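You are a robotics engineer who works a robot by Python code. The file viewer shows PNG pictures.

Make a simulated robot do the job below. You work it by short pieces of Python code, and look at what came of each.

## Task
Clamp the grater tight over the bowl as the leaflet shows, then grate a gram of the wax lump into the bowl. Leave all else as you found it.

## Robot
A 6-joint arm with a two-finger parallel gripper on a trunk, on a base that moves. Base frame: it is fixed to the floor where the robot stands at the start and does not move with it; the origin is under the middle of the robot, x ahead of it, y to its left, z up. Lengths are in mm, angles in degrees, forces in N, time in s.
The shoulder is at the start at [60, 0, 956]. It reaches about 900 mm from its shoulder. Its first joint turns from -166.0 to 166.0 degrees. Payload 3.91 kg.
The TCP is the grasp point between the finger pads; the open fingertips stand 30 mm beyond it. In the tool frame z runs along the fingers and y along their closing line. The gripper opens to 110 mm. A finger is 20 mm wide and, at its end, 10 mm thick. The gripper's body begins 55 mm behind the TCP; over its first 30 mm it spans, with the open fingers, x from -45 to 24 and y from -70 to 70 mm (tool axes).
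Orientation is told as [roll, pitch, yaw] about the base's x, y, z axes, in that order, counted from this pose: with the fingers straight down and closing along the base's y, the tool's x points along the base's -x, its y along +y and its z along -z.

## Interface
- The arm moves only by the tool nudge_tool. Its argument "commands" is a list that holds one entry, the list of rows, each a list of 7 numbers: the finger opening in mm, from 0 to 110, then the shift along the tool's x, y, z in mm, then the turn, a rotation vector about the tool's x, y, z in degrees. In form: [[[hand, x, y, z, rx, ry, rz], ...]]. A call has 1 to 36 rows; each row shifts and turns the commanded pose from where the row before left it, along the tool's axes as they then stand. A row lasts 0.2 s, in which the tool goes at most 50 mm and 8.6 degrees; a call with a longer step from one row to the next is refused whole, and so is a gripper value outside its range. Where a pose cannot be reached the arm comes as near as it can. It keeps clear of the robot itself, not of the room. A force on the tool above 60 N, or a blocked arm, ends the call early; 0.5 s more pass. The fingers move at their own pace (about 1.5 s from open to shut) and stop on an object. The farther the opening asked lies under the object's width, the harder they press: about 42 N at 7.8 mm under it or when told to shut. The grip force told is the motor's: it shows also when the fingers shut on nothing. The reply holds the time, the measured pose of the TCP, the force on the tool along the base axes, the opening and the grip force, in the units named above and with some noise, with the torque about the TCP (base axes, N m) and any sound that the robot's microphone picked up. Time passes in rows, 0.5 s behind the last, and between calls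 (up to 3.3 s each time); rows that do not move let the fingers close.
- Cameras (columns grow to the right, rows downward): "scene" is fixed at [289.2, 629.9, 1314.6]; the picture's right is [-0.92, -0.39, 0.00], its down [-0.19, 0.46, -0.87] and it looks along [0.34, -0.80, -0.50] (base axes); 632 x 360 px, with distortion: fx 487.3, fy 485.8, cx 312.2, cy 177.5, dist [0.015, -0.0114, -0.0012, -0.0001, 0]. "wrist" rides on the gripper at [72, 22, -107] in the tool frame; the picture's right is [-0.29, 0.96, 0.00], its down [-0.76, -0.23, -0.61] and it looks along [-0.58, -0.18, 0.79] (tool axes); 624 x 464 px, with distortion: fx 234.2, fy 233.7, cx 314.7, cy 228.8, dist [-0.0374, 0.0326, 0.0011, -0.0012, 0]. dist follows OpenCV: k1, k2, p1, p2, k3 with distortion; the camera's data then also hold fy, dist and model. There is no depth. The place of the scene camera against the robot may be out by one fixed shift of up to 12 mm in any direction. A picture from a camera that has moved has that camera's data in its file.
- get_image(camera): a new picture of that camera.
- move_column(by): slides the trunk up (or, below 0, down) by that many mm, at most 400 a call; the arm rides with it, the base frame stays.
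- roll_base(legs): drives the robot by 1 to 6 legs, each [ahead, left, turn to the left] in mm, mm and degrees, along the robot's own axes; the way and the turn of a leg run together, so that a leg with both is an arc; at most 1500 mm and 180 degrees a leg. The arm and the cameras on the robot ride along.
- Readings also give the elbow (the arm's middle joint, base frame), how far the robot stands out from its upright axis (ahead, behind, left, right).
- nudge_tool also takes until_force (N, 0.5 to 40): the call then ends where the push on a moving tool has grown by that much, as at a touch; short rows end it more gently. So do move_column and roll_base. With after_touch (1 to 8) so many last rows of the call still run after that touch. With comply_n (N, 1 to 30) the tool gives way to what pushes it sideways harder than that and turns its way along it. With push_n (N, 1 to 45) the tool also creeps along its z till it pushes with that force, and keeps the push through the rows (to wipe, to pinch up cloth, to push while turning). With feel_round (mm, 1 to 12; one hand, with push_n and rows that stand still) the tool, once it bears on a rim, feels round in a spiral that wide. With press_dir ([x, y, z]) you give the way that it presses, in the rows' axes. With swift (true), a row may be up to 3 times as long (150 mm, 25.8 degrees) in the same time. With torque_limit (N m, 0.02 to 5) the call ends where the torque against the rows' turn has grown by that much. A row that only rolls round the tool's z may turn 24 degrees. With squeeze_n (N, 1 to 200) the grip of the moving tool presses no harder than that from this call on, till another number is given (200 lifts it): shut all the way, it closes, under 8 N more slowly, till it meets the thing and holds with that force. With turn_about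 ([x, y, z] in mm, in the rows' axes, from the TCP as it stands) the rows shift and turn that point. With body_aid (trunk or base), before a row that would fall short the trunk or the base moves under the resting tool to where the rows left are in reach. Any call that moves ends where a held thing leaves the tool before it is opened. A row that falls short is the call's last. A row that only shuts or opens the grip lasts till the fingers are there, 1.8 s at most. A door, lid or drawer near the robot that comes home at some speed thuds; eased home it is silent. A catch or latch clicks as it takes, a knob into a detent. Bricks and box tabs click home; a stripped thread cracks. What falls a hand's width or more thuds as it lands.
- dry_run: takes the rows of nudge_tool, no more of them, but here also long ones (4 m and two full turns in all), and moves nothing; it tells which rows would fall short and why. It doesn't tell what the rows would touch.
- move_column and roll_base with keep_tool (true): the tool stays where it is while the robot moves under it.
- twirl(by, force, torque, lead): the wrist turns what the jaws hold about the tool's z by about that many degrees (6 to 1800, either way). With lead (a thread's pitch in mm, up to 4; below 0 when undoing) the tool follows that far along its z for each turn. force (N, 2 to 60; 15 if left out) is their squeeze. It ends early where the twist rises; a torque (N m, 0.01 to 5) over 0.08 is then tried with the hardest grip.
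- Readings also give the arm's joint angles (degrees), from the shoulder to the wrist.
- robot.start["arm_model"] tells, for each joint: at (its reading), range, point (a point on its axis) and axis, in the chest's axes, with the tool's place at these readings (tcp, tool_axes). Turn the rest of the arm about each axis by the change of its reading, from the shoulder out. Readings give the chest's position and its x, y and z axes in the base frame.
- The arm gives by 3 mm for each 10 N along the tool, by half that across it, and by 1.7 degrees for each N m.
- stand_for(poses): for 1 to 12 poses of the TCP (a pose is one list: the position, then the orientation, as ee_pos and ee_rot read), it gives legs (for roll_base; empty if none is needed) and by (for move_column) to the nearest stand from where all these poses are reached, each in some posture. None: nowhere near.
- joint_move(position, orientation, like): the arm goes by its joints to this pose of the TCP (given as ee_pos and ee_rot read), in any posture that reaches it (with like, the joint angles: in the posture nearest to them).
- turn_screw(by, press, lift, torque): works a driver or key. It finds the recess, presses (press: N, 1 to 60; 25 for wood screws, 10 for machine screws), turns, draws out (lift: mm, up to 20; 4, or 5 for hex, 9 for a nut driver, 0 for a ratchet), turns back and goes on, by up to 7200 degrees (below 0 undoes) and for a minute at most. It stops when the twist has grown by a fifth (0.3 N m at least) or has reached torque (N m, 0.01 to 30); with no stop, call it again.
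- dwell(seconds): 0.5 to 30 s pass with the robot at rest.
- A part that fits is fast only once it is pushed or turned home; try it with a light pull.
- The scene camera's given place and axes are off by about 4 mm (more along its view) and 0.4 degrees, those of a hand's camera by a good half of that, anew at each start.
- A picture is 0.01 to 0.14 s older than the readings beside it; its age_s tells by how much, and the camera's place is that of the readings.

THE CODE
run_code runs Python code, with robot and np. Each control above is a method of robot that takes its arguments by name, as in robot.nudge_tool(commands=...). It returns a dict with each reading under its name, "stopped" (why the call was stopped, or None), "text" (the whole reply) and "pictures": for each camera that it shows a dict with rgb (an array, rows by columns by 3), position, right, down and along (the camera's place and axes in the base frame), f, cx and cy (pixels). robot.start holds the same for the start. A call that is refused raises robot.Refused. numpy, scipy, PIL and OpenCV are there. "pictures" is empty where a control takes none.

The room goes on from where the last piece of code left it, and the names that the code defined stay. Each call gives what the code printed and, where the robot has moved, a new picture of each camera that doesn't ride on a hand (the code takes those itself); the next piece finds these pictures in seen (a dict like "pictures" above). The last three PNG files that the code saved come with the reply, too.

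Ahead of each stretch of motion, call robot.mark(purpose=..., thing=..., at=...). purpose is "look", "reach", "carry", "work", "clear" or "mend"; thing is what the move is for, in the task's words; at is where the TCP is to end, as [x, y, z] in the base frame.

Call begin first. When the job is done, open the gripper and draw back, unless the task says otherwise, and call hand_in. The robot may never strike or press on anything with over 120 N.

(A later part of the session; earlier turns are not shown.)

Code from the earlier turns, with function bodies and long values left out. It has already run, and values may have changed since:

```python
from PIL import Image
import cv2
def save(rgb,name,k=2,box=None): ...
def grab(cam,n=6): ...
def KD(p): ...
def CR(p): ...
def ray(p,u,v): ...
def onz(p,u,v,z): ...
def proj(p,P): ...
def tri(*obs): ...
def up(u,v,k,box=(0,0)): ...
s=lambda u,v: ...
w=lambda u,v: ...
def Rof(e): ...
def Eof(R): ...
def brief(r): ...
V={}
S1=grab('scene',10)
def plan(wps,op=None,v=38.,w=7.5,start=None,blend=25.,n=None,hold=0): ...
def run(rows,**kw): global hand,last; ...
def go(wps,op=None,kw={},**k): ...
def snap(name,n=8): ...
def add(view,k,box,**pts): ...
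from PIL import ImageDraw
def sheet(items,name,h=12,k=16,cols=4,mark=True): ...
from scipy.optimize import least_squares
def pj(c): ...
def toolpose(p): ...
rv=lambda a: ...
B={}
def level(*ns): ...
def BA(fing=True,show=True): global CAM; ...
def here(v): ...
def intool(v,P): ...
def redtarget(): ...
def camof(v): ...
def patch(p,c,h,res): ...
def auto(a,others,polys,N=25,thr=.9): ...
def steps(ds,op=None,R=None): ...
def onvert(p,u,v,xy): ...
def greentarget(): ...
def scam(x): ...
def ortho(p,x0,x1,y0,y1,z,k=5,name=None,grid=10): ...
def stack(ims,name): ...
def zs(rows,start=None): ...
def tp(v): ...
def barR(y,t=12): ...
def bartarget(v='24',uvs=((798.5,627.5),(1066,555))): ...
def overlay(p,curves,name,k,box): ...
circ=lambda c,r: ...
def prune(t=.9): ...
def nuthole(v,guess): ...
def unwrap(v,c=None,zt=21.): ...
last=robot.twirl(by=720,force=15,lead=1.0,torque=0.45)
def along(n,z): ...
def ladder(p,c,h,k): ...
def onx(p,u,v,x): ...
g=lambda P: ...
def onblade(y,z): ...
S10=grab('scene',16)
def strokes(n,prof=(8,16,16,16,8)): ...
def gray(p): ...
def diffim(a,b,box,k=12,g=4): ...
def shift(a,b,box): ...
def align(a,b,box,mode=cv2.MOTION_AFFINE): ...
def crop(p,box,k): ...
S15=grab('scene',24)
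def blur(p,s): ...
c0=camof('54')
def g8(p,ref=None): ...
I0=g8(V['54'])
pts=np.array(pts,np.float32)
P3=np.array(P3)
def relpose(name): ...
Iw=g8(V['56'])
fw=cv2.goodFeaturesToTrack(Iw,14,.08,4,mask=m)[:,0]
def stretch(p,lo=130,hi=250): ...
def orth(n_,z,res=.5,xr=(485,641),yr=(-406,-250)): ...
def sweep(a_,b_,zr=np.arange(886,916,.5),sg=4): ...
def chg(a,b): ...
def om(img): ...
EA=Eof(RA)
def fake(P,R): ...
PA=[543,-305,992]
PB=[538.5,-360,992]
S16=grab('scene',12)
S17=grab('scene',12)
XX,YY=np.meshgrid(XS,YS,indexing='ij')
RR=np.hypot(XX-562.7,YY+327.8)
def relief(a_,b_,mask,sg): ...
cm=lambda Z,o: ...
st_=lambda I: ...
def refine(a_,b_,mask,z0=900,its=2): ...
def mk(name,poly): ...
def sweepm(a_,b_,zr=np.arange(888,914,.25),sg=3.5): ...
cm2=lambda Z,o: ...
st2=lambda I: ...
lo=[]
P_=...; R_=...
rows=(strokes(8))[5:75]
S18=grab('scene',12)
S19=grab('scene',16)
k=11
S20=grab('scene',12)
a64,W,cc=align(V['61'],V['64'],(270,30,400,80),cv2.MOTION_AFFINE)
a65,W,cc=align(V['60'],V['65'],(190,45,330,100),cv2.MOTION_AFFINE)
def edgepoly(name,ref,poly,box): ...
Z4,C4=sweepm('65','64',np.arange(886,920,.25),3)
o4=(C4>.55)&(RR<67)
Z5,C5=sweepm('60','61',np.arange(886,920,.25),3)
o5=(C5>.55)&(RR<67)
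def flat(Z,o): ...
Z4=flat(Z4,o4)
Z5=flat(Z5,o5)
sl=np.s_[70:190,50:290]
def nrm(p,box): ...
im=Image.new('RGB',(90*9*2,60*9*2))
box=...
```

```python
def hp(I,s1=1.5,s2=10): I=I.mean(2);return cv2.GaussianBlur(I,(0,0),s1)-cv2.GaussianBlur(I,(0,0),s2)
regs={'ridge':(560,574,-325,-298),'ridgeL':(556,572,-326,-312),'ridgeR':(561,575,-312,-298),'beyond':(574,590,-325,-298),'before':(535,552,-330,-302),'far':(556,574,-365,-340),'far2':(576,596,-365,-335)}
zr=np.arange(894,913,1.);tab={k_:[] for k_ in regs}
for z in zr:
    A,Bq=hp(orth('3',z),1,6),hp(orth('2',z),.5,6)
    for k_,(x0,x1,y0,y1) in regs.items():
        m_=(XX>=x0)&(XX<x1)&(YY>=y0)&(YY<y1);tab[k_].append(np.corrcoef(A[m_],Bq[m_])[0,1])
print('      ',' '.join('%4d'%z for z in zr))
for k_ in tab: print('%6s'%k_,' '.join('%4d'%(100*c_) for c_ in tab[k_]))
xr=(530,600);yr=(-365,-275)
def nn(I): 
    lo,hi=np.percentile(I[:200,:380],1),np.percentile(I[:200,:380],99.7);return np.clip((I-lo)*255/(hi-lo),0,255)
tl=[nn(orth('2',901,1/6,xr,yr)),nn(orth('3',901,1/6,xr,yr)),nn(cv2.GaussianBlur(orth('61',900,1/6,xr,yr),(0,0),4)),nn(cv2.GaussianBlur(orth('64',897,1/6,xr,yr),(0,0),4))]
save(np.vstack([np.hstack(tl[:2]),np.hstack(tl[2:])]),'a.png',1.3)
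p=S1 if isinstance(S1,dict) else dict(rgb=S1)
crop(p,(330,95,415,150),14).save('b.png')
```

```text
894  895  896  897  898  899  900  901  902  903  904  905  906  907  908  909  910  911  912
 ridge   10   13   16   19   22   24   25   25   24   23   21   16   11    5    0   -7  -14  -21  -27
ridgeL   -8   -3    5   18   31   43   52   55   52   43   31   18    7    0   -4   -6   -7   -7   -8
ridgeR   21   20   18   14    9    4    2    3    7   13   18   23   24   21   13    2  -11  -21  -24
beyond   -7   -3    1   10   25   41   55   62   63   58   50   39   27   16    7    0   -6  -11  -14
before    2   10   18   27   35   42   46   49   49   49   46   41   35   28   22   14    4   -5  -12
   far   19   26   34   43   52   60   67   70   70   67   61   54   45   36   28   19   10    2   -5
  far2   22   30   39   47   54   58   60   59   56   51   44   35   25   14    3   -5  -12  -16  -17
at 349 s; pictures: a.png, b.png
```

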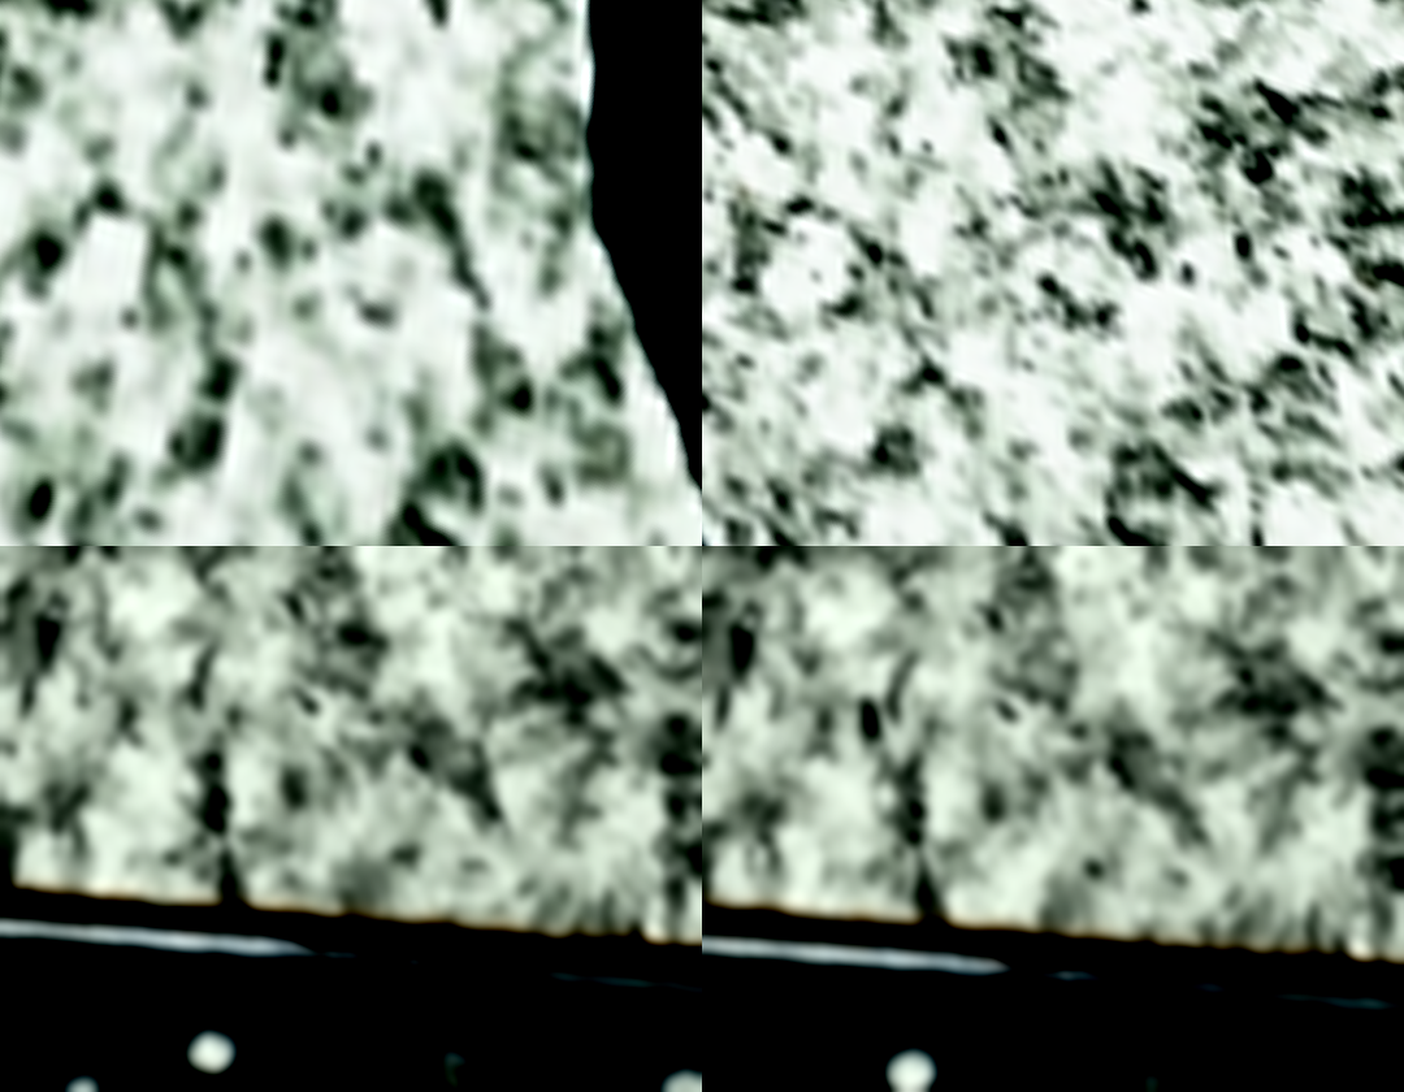

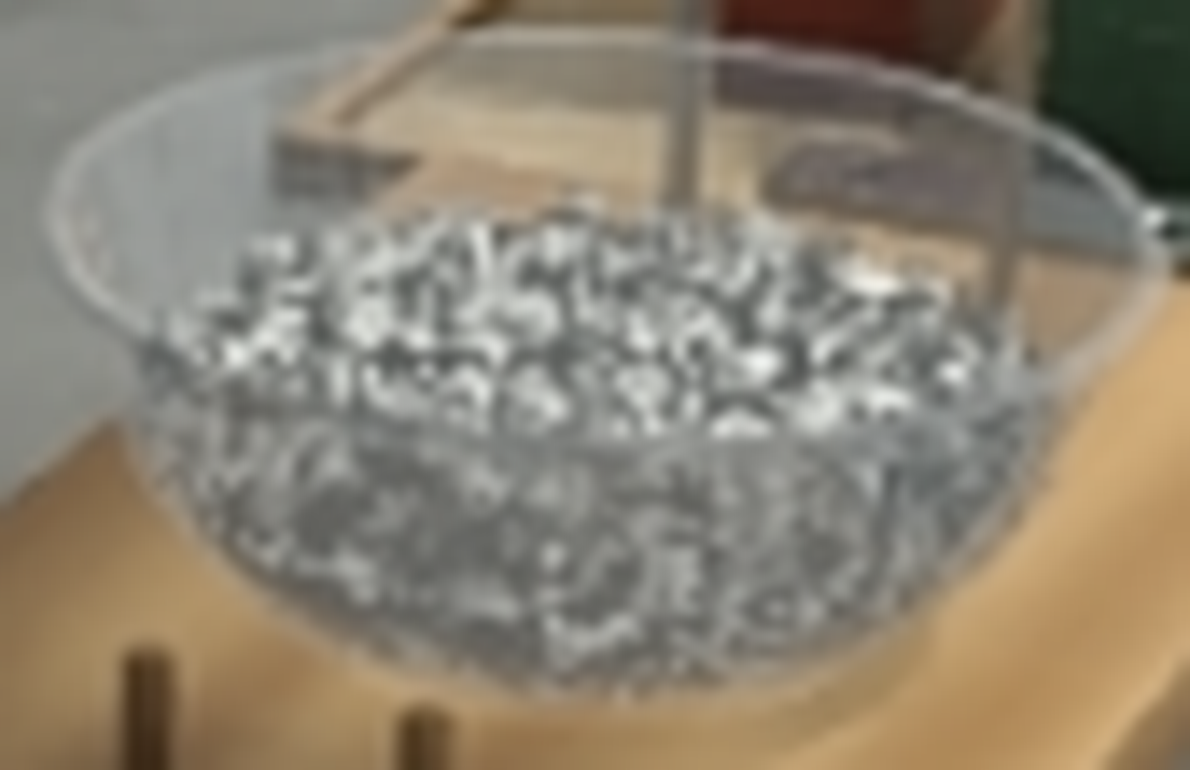

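```python
def ndiff(p,q,box,k,g=4,s=.7):
    A=cv2.GaussianBlur(gray(p),(0,0),s);Bq=cv2.GaussianBlur(gray(q),(0,0),s);sl=np.s_[box[1]:box[3],box[0]:box[2]]
    Bq=Bq*np.median(A[sl]/Bq[sl]);d=np.clip(128+g*(Bq-A),0,255).astype(np.uint8);im=Image.fromarray(d).crop(box);return im.resize((im.width*k,im.height*k),Image.BICUBIC).convert('RGB')
a63,W,cc=align(V['58'],V['63'],(300,70,390,112));print(cc)
a62,W,cc=align(V['59'],V['62'],(225,95,310,135));print(cc)
a64,W,cc=align(V['61'],V['64'],(300,55,375,100));print(cc)
a65,W,cc=align(V['60'],V['65'],(228,85,305,128));print(cc)
k=6;im=Image.new('RGB',(85*k*3,55*k*4))
for j,(p,q,x0,y0) in enumerate(((V['58'],a63,305,80),(V['59'],a62,225,108),(V['60'],a65,230,92),(V['61'],a64,305,62))):
    box=(x0,y0,x0+85,y0+55)
    im.paste(crop(nrm(p,box),box,k),(0,55*k*j));im.paste(crop(nrm(q,box),box,k),(85*k,55*k*j));im.paste(ndiff(p,q,box,k),(170*k,55*k*j))
im.save('a.png')
for n_ in ('58','59','60','61'): print(n_,proj(camof(n_),[[541,-318,902],[541,-308,902],[551,-318,902]]).round(1).tolist())
```

```text
0.9353868179886234
0.9464221013394652
0.8647339815880026
0.8413375481668856
58 [[341.7, 121.3], [355.2, 115.8], [345.9, 134.7]]
59 [[262.0, 147.2], [273.8, 142.2], [268.4, 159.1]]
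60 [[265.7, 104.0], [279.0, 98.2], [272.8, 114.3]]
61 [[347.9, 71.0], [363.4, 64.3], [350.6, 83.9]]
at 349 s; pictures: a.png
```

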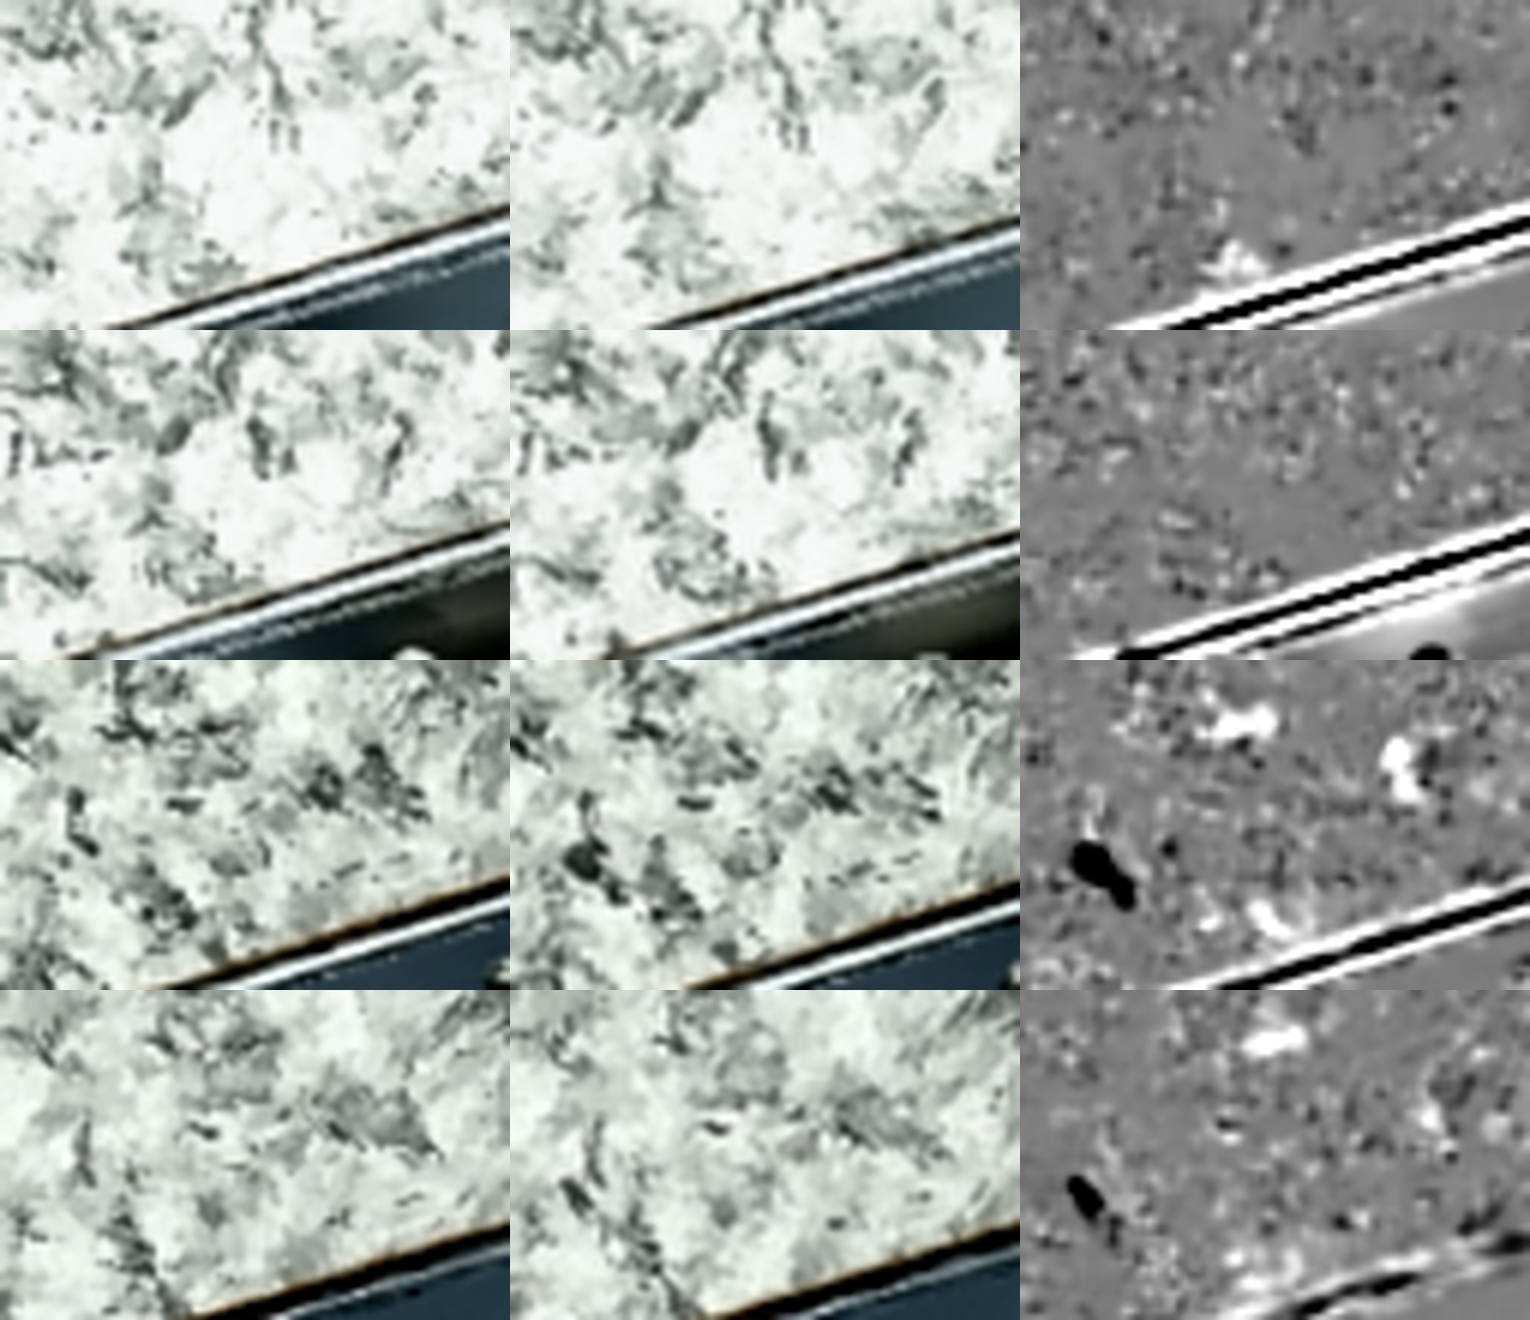

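```python
def flowalign(ref,name,poly):
    p,W,cc=align(V[ref],V[name],(190,45,330,100) if ref=='60' else (270,30,400,80))
    m=np.zeros((464,624),np.uint8);cv2.fillPoly(m,[np.array(poly,np.int32)],255)
    A=g8(V[ref]);Bq=gray(V[name]);Bq=np.clip(cv2.GaussianBlur(Bq*np.median(gray(V[ref])[m>0]/gray(p)[m>0]),(0,0),.7),0,255).astype(np.uint8)
    f0=cv2.goodFeaturesToTrack(A,500,.03,4,mask=m)[:,0];q0=(np.c_[f0,np.ones(len(f0))]@W.T).astype(np.float32)
    q,_,_=cv2.calcOpticalFlowPyrLK(A,Bq,f0,q0.copy(),winSize=(13,13),maxLevel=0,flags=cv2.OPTFLOW_USE_INITIAL_FLOW)
    ph=lambda u,v:np.stack([np.ones_like(u),u,v,u*u,u*v,v*v],-1)
    F=ph((f0[:,0]-300)/100,(f0[:,1]-90)/100);w_=np.ones(len(F))
    for i in range(6):
        co=np.linalg.lstsq(F*w_[:,None],(q-f0)*w_[:,None],rcond=None)[0];e=np.linalg.norm(F@co-(q-f0),axis=1);w_=1/np.sqrt(1+(e/.15)**2)
    uu,vv=np.meshgrid(np.arange(624.),np.arange(464.));d=ph((uu-300)/100,(vv-90)/100)@co
    img=cv2.remap(V[name]['rgb'].astype(np.float32),(uu+d[...,0]).astype(np.float32),(vv+d[...,1]).astype(np.float32),cv2.INTER_LANCZOS4)
    V[name+'a']=dict(V[ref],rgb=img*np.median(gray(V[ref])[m>0]/img.mean(2)[m>0]));B[name+'a']=camof(ref);V[name+'am']=V[ref+'m'];B[name+'am']=camof(ref);print(np.median(e))
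flowalign('60','65',[(175,60),(250,35),(340,50),(355,105),(200,152),(170,110)])
flowalign('61','64',[(250,20),(440,10),(435,75),(265,128),(245,90)])
def softsweep(a_,b_,zr=np.arange(890,914,.25),sg=3.):
    sc_=[]
    for z in zr:
        A=orth(a_,z).mean(2);Bq=orth(b_,z).mean(2);M=((orth(a_+'m',z)>.9)&(orth(b_+'m',z)>.9)).astype(np.float32);Wt=cv2.GaussianBlur(M,(0,0),sg)+1e-6
        G_=lambda I:cv2.GaussianBlur(I*M,(0,0),sg)/Wt
        ma,mb=G_(A),G_(Bq);sc_.append(cv2.GaussianBlur((G_(A*Bq)-ma*mb)/np.sqrt(np.maximum(G_(A*A)-ma**2+4,1)*np.maximum(G_(Bq*Bq)-mb**2+4,1))*(Wt>.5),(0,0),2))
    sc_=np.array(sc_);w_=np.exp((sc_-sc_.max(0))/.04);return (w_*zr[:,None,None]).sum(0)/w_.sum(0),sc_.max(0)
Za,Ca=softsweep('60','61');Zb,Cb=softsweep('65a','64a');ok=(Ca>.4)&(Cb>.4)&(RR<66)&(XX-.084*(YY+328)<571)
Za=flat(Za,ok);Zb=flat(Zb,ok);dZ=Zb-Za
sl=np.s_[60:190,30:290]
save(np.vstack([cm2(Za,ok)[sl],cm2(Zb,ok)[sl],cm(dZ,ok)[sl]]),'a.png',4)
for nm_,m_ in (('strip',(XX>534)&(YY>-360)&(YY<-285)),('rest',~((XX>534)&(YY>-360)&(YY<-285)))):
    ar=(m_&(RR<66)&(XX-.084*(YY+328)<571)).sum()/4;print(nm_,'area',ar,'vol before',Za[m_&ok].mean()*ar,'added',dZ[m_&ok].mean()*ar)
m_=(XX>553)&(YY>-337)&(YY<-287)&(XX-.084*(YY+328)<571);print('ridge',m_.sum()/4*Za[m_&ok].mean(),m_.sum()/4*Zb[m_&ok].mean())
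im=Image.new('RGB',(150*9,75*9*2));im.paste(ndiff(V['60'],V['65a'],(200,85,350,160),9,5),(0,0));im.paste(ndiff(V['61'],V['64a'],(270,55,420,130),9,5),(0,675));im.save('b.png')
```

```text
0.1512432400897914
0.1507966343791299
[899.74  -0.01   0.01]
[900.12  -0.     0.01]
strip area 2772.0 vol before 2733.6197263888002 added -57.69632065957942
rest area 5160.5 vol before 936.8674751475875 added -340.88256641403865
ridge 2756.480140120558 2430.2258557411596
at 349 s; pictures: a.png, b.png
```

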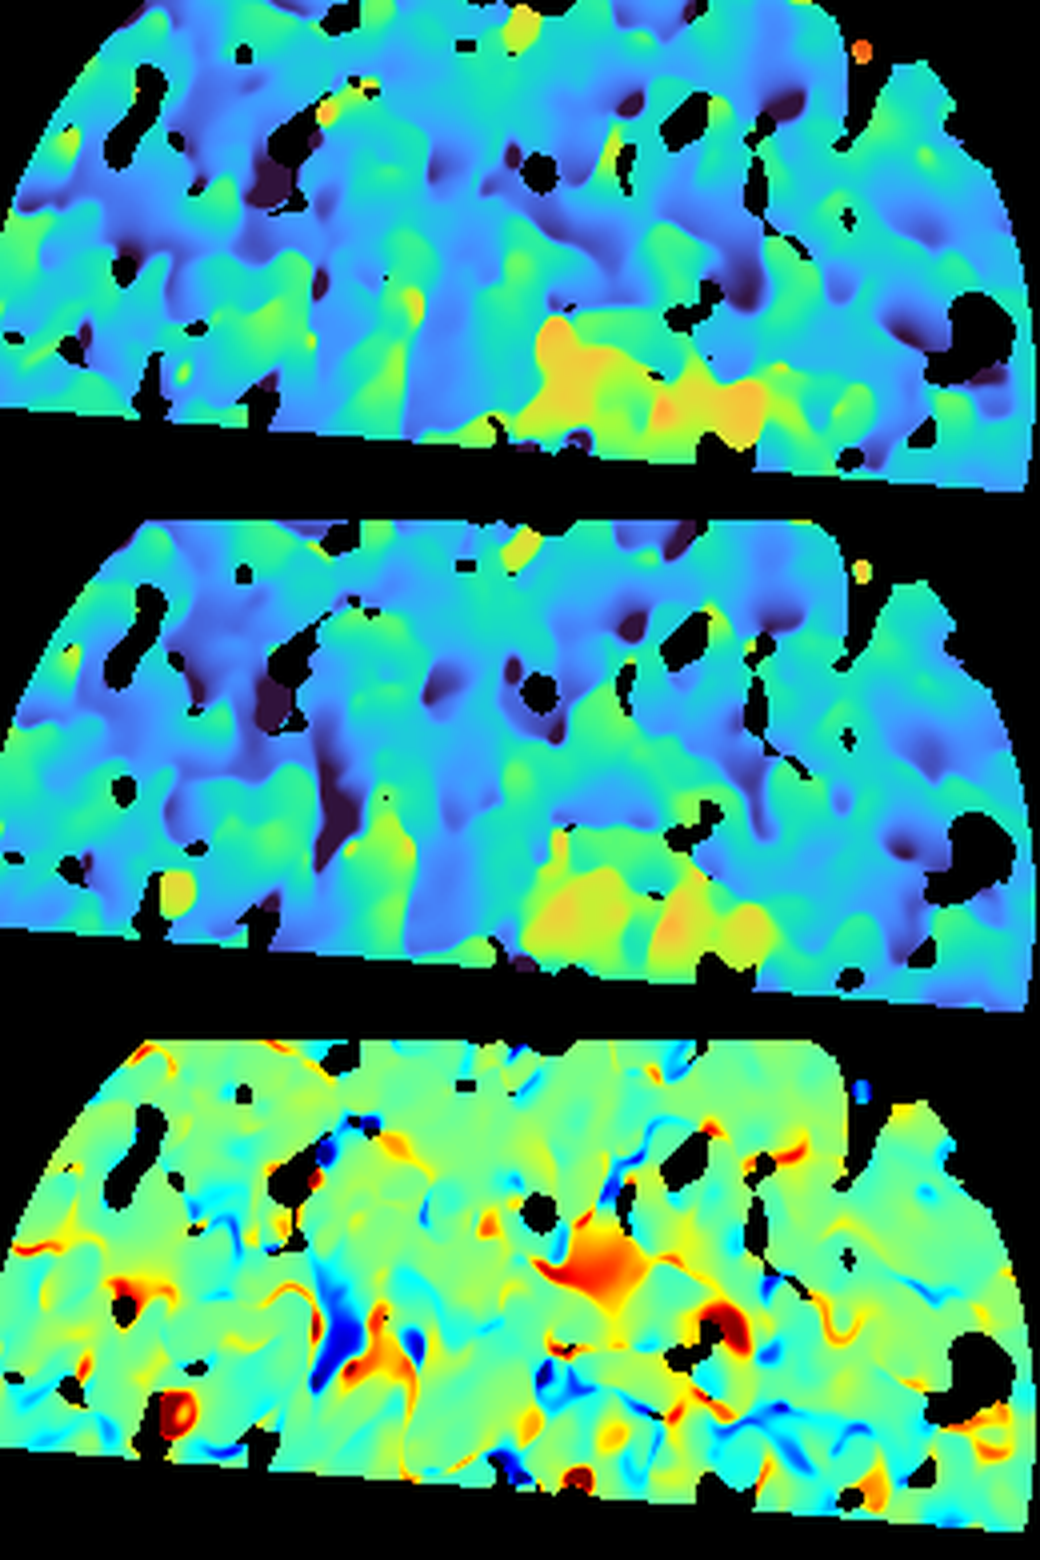

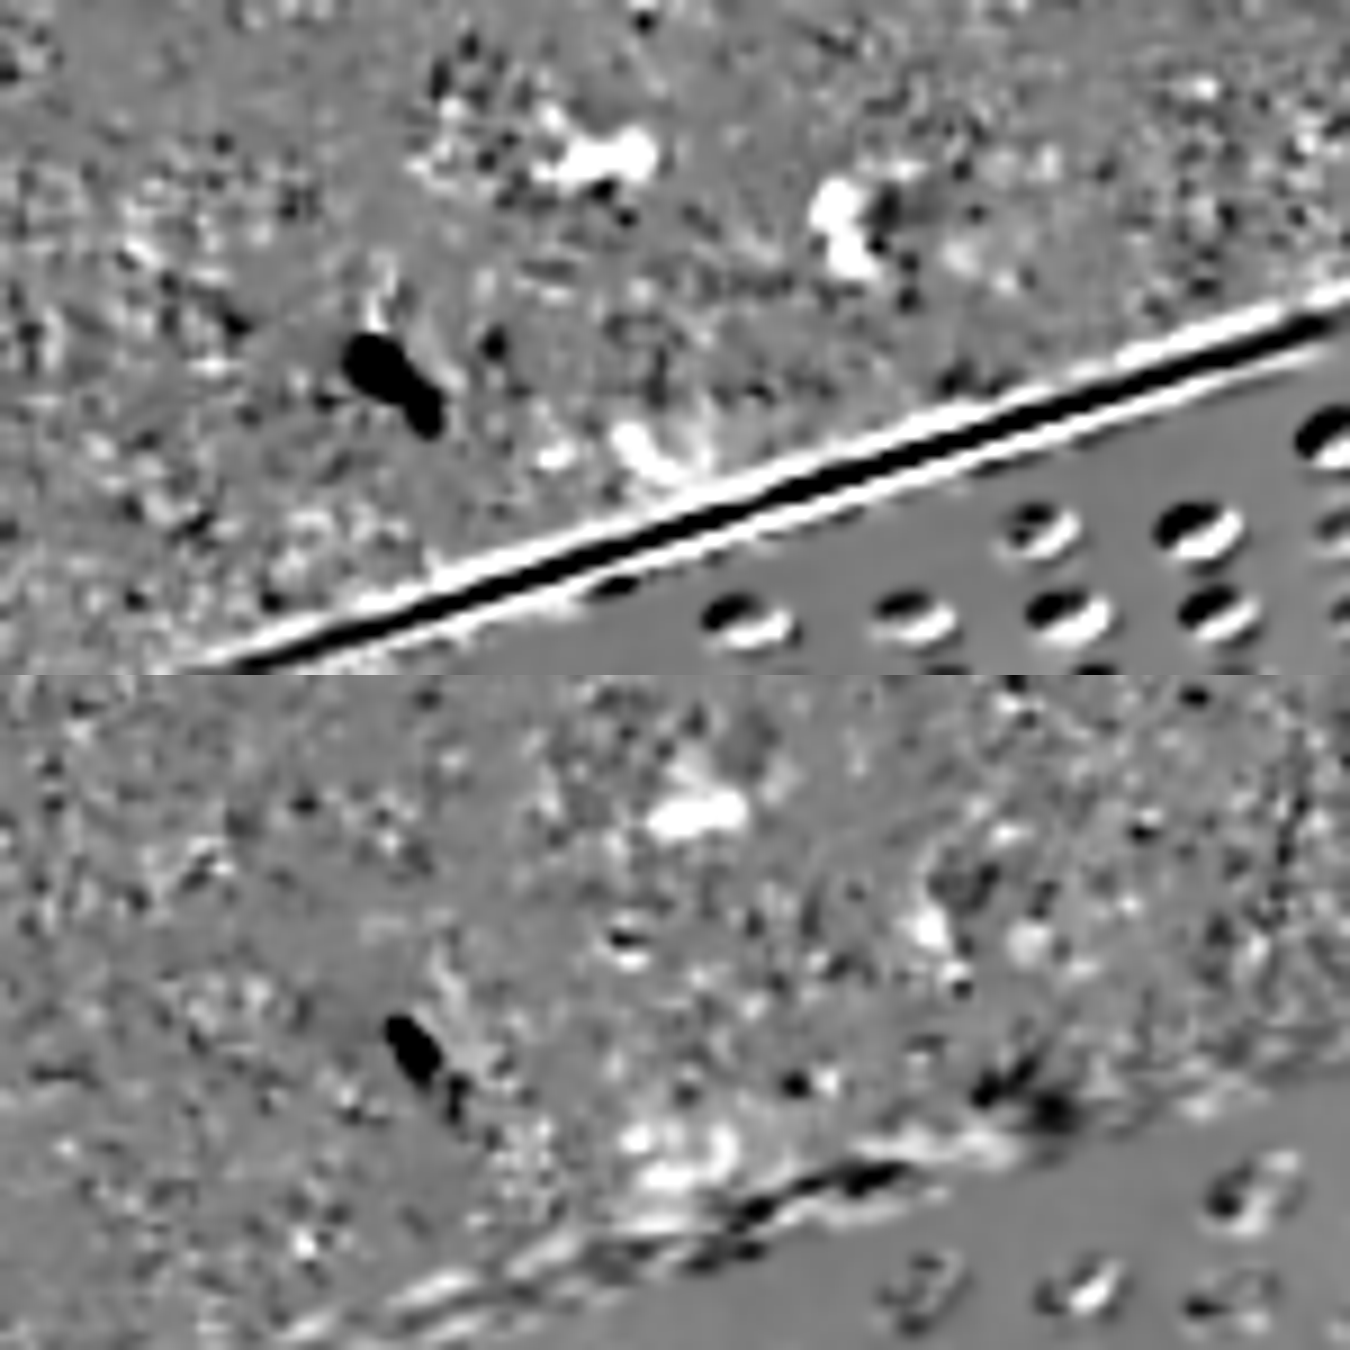

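```python
def relpose(name):
    I1=g8(V[name],V['54']);q0=proj(camof(name),P3).astype(np.float32)
    q,st_,e=cv2.calcOpticalFlowPyrLK(I0,I1,pts,q0.copy(),winSize=(11,11),maxLevel=1,criteria=(3,60,1e-4),flags=cv2.OPTFLOW_USE_INITIAL_FLOW)
    def res(x):
        Rc=rv(x[3:])@CR(c0);c_=dict(c0,position=c0['position']+x[:3],right=Rc[:,0],down=Rc[:,1],along=Rc[:,2]);return (proj(c_,P3)-q).ravel()
    s_=least_squares(res,np.zeros(6),loss='soft_l1',f_scale=.1);x=s_.x
    Pw=np.array([567.3,-289,950.]);d=x[:3]+(rv(x[3:])-np.eye(3))@(Pw-c0['position'])
    return d.round(2),x[3:].round(2),np.median(abs(s_.fun)).round(3)
for n_ in ('56','57','59','62'): print(n_,relpose(n_))
for n_ in ('52','53','54','57','59','62','63'):
    q,_,_=cv2.calcOpticalFlowPyrLK(Iw,g8(V[n_],V['56']),fw,None,winSize=(7,7),maxLevel=0,criteria=(3,60,1e-4));print(n_,np.median(q-fw,0).round(2),V[n_]['r']['opening'])
box=(276,158,342,232);k=7
im=Image.new('RGB',(66*k*3,74*k*2))
for i,n_ in enumerate(('52','56','59','62','60','65')): im.paste(crop(V[n_],box,k),(66*k*(i%3),74*k*(i//3)))
dr=ImageDraw.Draw(im)
for j in range(2):
    for v_ in (165,180,223): dr.line([(0,74*k*j+(v_-158)*k),(66*k*3,74*k*j+(v_-158)*k)],fill=(255,0,0))
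im.save('a.png')
box=(358,82,392,112);k=20
im=Image.new('RGB',(34*k*2,30*k));im.paste(crop(S16,box,k),(0,0));im.paste(crop(S20,box,k),(34*k,0));im.save('b.png')
```

```text
56 (array([-0.24, -1.7 , -0.37]), array([-0.16,  0.12,  0.  ]), np.float64(0.077))
57 (array([-0.4 , -1.51, -0.79]), array([-0.23,  0.09, -0.03]), np.float64(0.079))
59 (array([-0.65, -0.73, -1.2 ]), array([-0.12,  0.13, -0.  ]), np.float64(0.095))
62 (array([-3.35, -3.18, -1.35]), array([-0.22, -0.22,  0.04]), np.float64(0.148))
52 [-0.11 -0.09] 30.9
53 [-0.13 -0.03] 30.9
54 [-0.13 -0.08] 30.9
57 [0.19 0.25] 30.7
59 [0.47 0.67] 30.2
62 [0.72 0.73] 30.2
63 [0.37 0.93] 30.1
at 349 s; pictures: a.png, b.png
```

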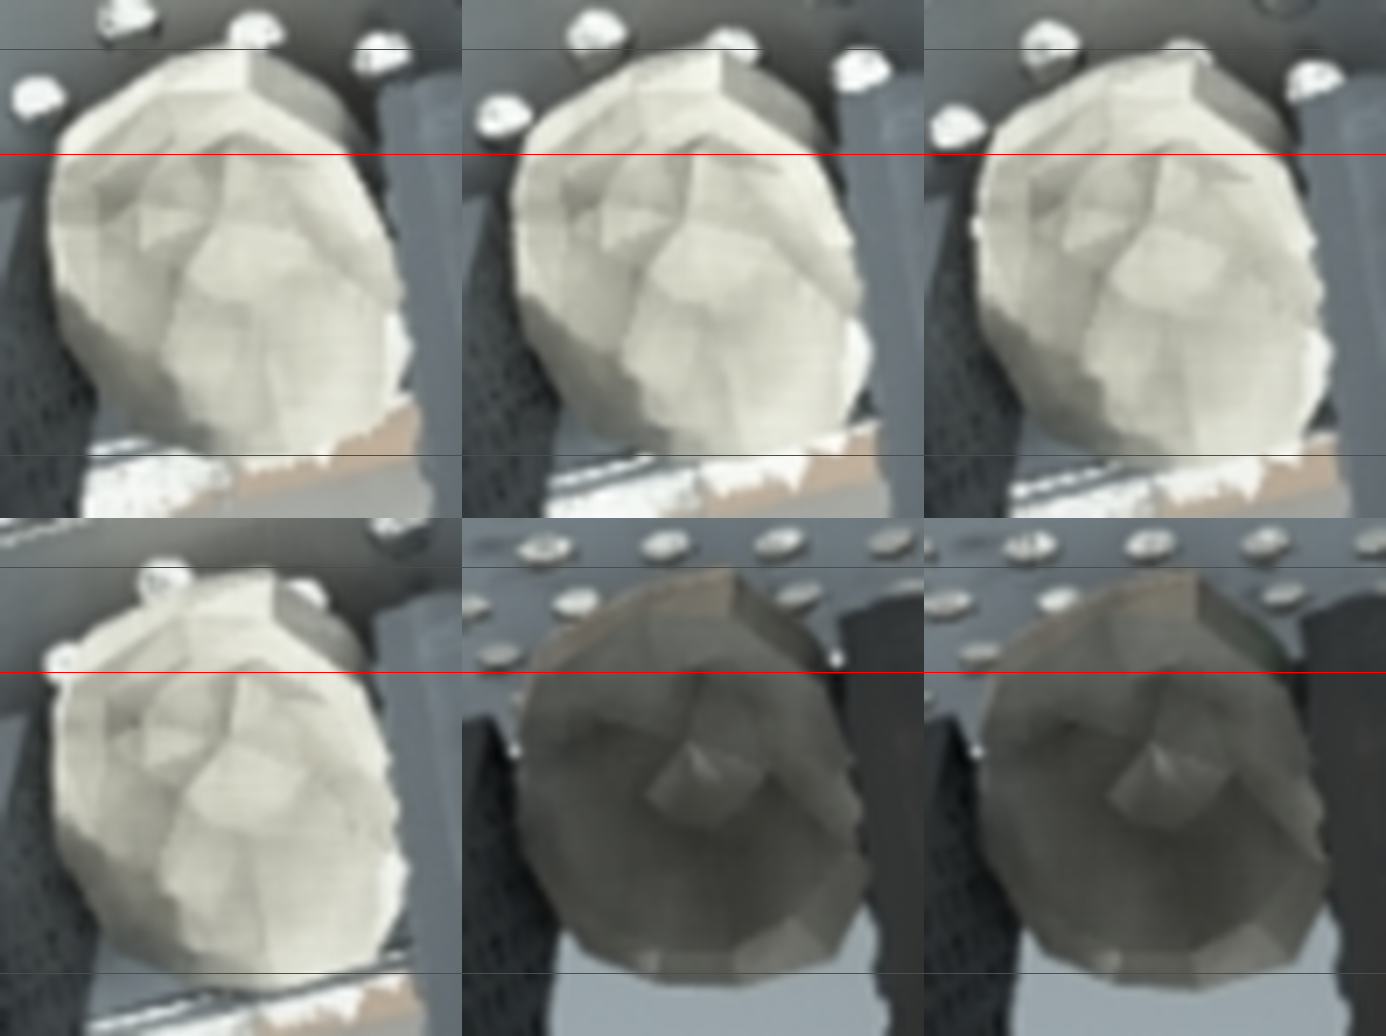

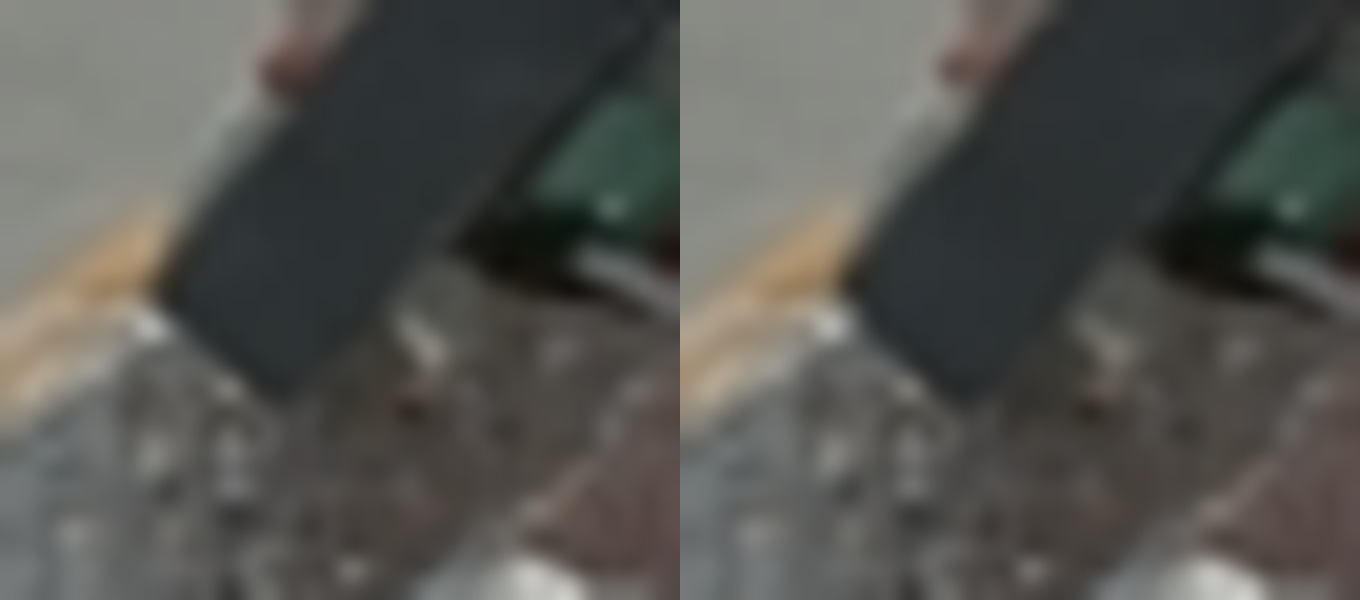

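```python
robot.mark(purpose="work",thing="wax lump",at=[566,-292,975.5])
rows=plan([([563,-294,986],[0,0,-4.8]),([566,-292,977],None)])
P_=np.array(last['ee_pos']);R_=Rof(last['ee_rot']);lo=[]
for r_ in rows:
    P_=P_+R_@np.array(r_[1:4]);R_=R_@rv(r_[4:]);lo.append((P_+R_@np.array([17,0,34]))[2].round(1))
assert min(lo)>942.5
run(rows)
assert abs(last['ee_rot'][2]+4.8)<1 and np.hypot(last['ee_pos'][0]-566,last['ee_pos'][1]+292)<3.5
rows=strokes(10)
run([[10,0,0,2,0,0,0]]+rows[:35],push_n=10);S21=grab('scene',12);snap('66',8);assert last['stopped'] is None
run(rows[35:70],push_n=10);S22=grab('scene',12);snap('67',8);assert last['stopped'] is None
run(rows[70:],push_n=10);S23=grab('scene',16);snap('68',10)
box=(342,104,410,136);k=11
im=Image.new('RGB',(68*k*2,32*k*3))
for i,(p,q) in enumerate(((S19,S21),(S21,S22),(S22,S23),(S20,S23),(S10,S23))): im.paste(diffim(p,q,box,k,1.5),(68*k*(i%2),32*k*(i//2)))
im.paste(crop(S23,box,k),(68*k,64*k))
im.save('b.png');save(V['68']['rgb'],'c.png',2)
diffim(S10,S23,(290,60,480,200),7,4).save('a.png')
```

```text
t 350.4 pos [567.2, -291.9, 977.3] rot [0.2, 0.0, -5.1] F [0.3, 0.2, -0.2] M [-0.01, 0.01, 0.0] open 30.1 g 41.8 stop None J [-9.0, 34.2, 0.0, 85.0, 0.3, 60.7, 14.2]
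   > joints allow a turn about the tool's z of: [150.0, -180.0]
t 358.0 pos [560.9, -351.9, 975.0] rot [0.2, -0.1, -5.1] F [-0.9, 3.3, 10.3] M [0.11, 0.07, -0.03] open 30.1 g 42.6 stop None J [-1.4, 32.9, 0.0, 87.7, 0.3, 59.3, 6.5]
   > joints allow a turn about the tool's z of: [160.0, -180.0]
t 365.4 pos [566.4, -293.4, 974.9] rot [-0.4, 0.0, -5.1] F [-0.8, -4.3, 11.3] M [-0.11, 0.02, -0.01] open 30.1 g 41.8 stop None J [-9.3, 34.5, 0.0, 85.1, -0.4, 60.4, 14.8]
   > joints allow a turn about the tool's z of: [150.0, -180.0]
t 371.9 pos [566.7, -293.0, 974.8] rot [-0.4, -0.1, -5.1] F [0.0, -3.8, 12.0] M [-0.18, 0.02, -0.02] open 30.1 g 42.0 stop None J [-9.3, 34.5, 0.0, 85.1, -0.4, 60.4, 14.8]
   > joints allow a turn about the tool's z of: [150.0, -180.0]
at 372 s; pictures: scene, b.png, c.png, a.png
```

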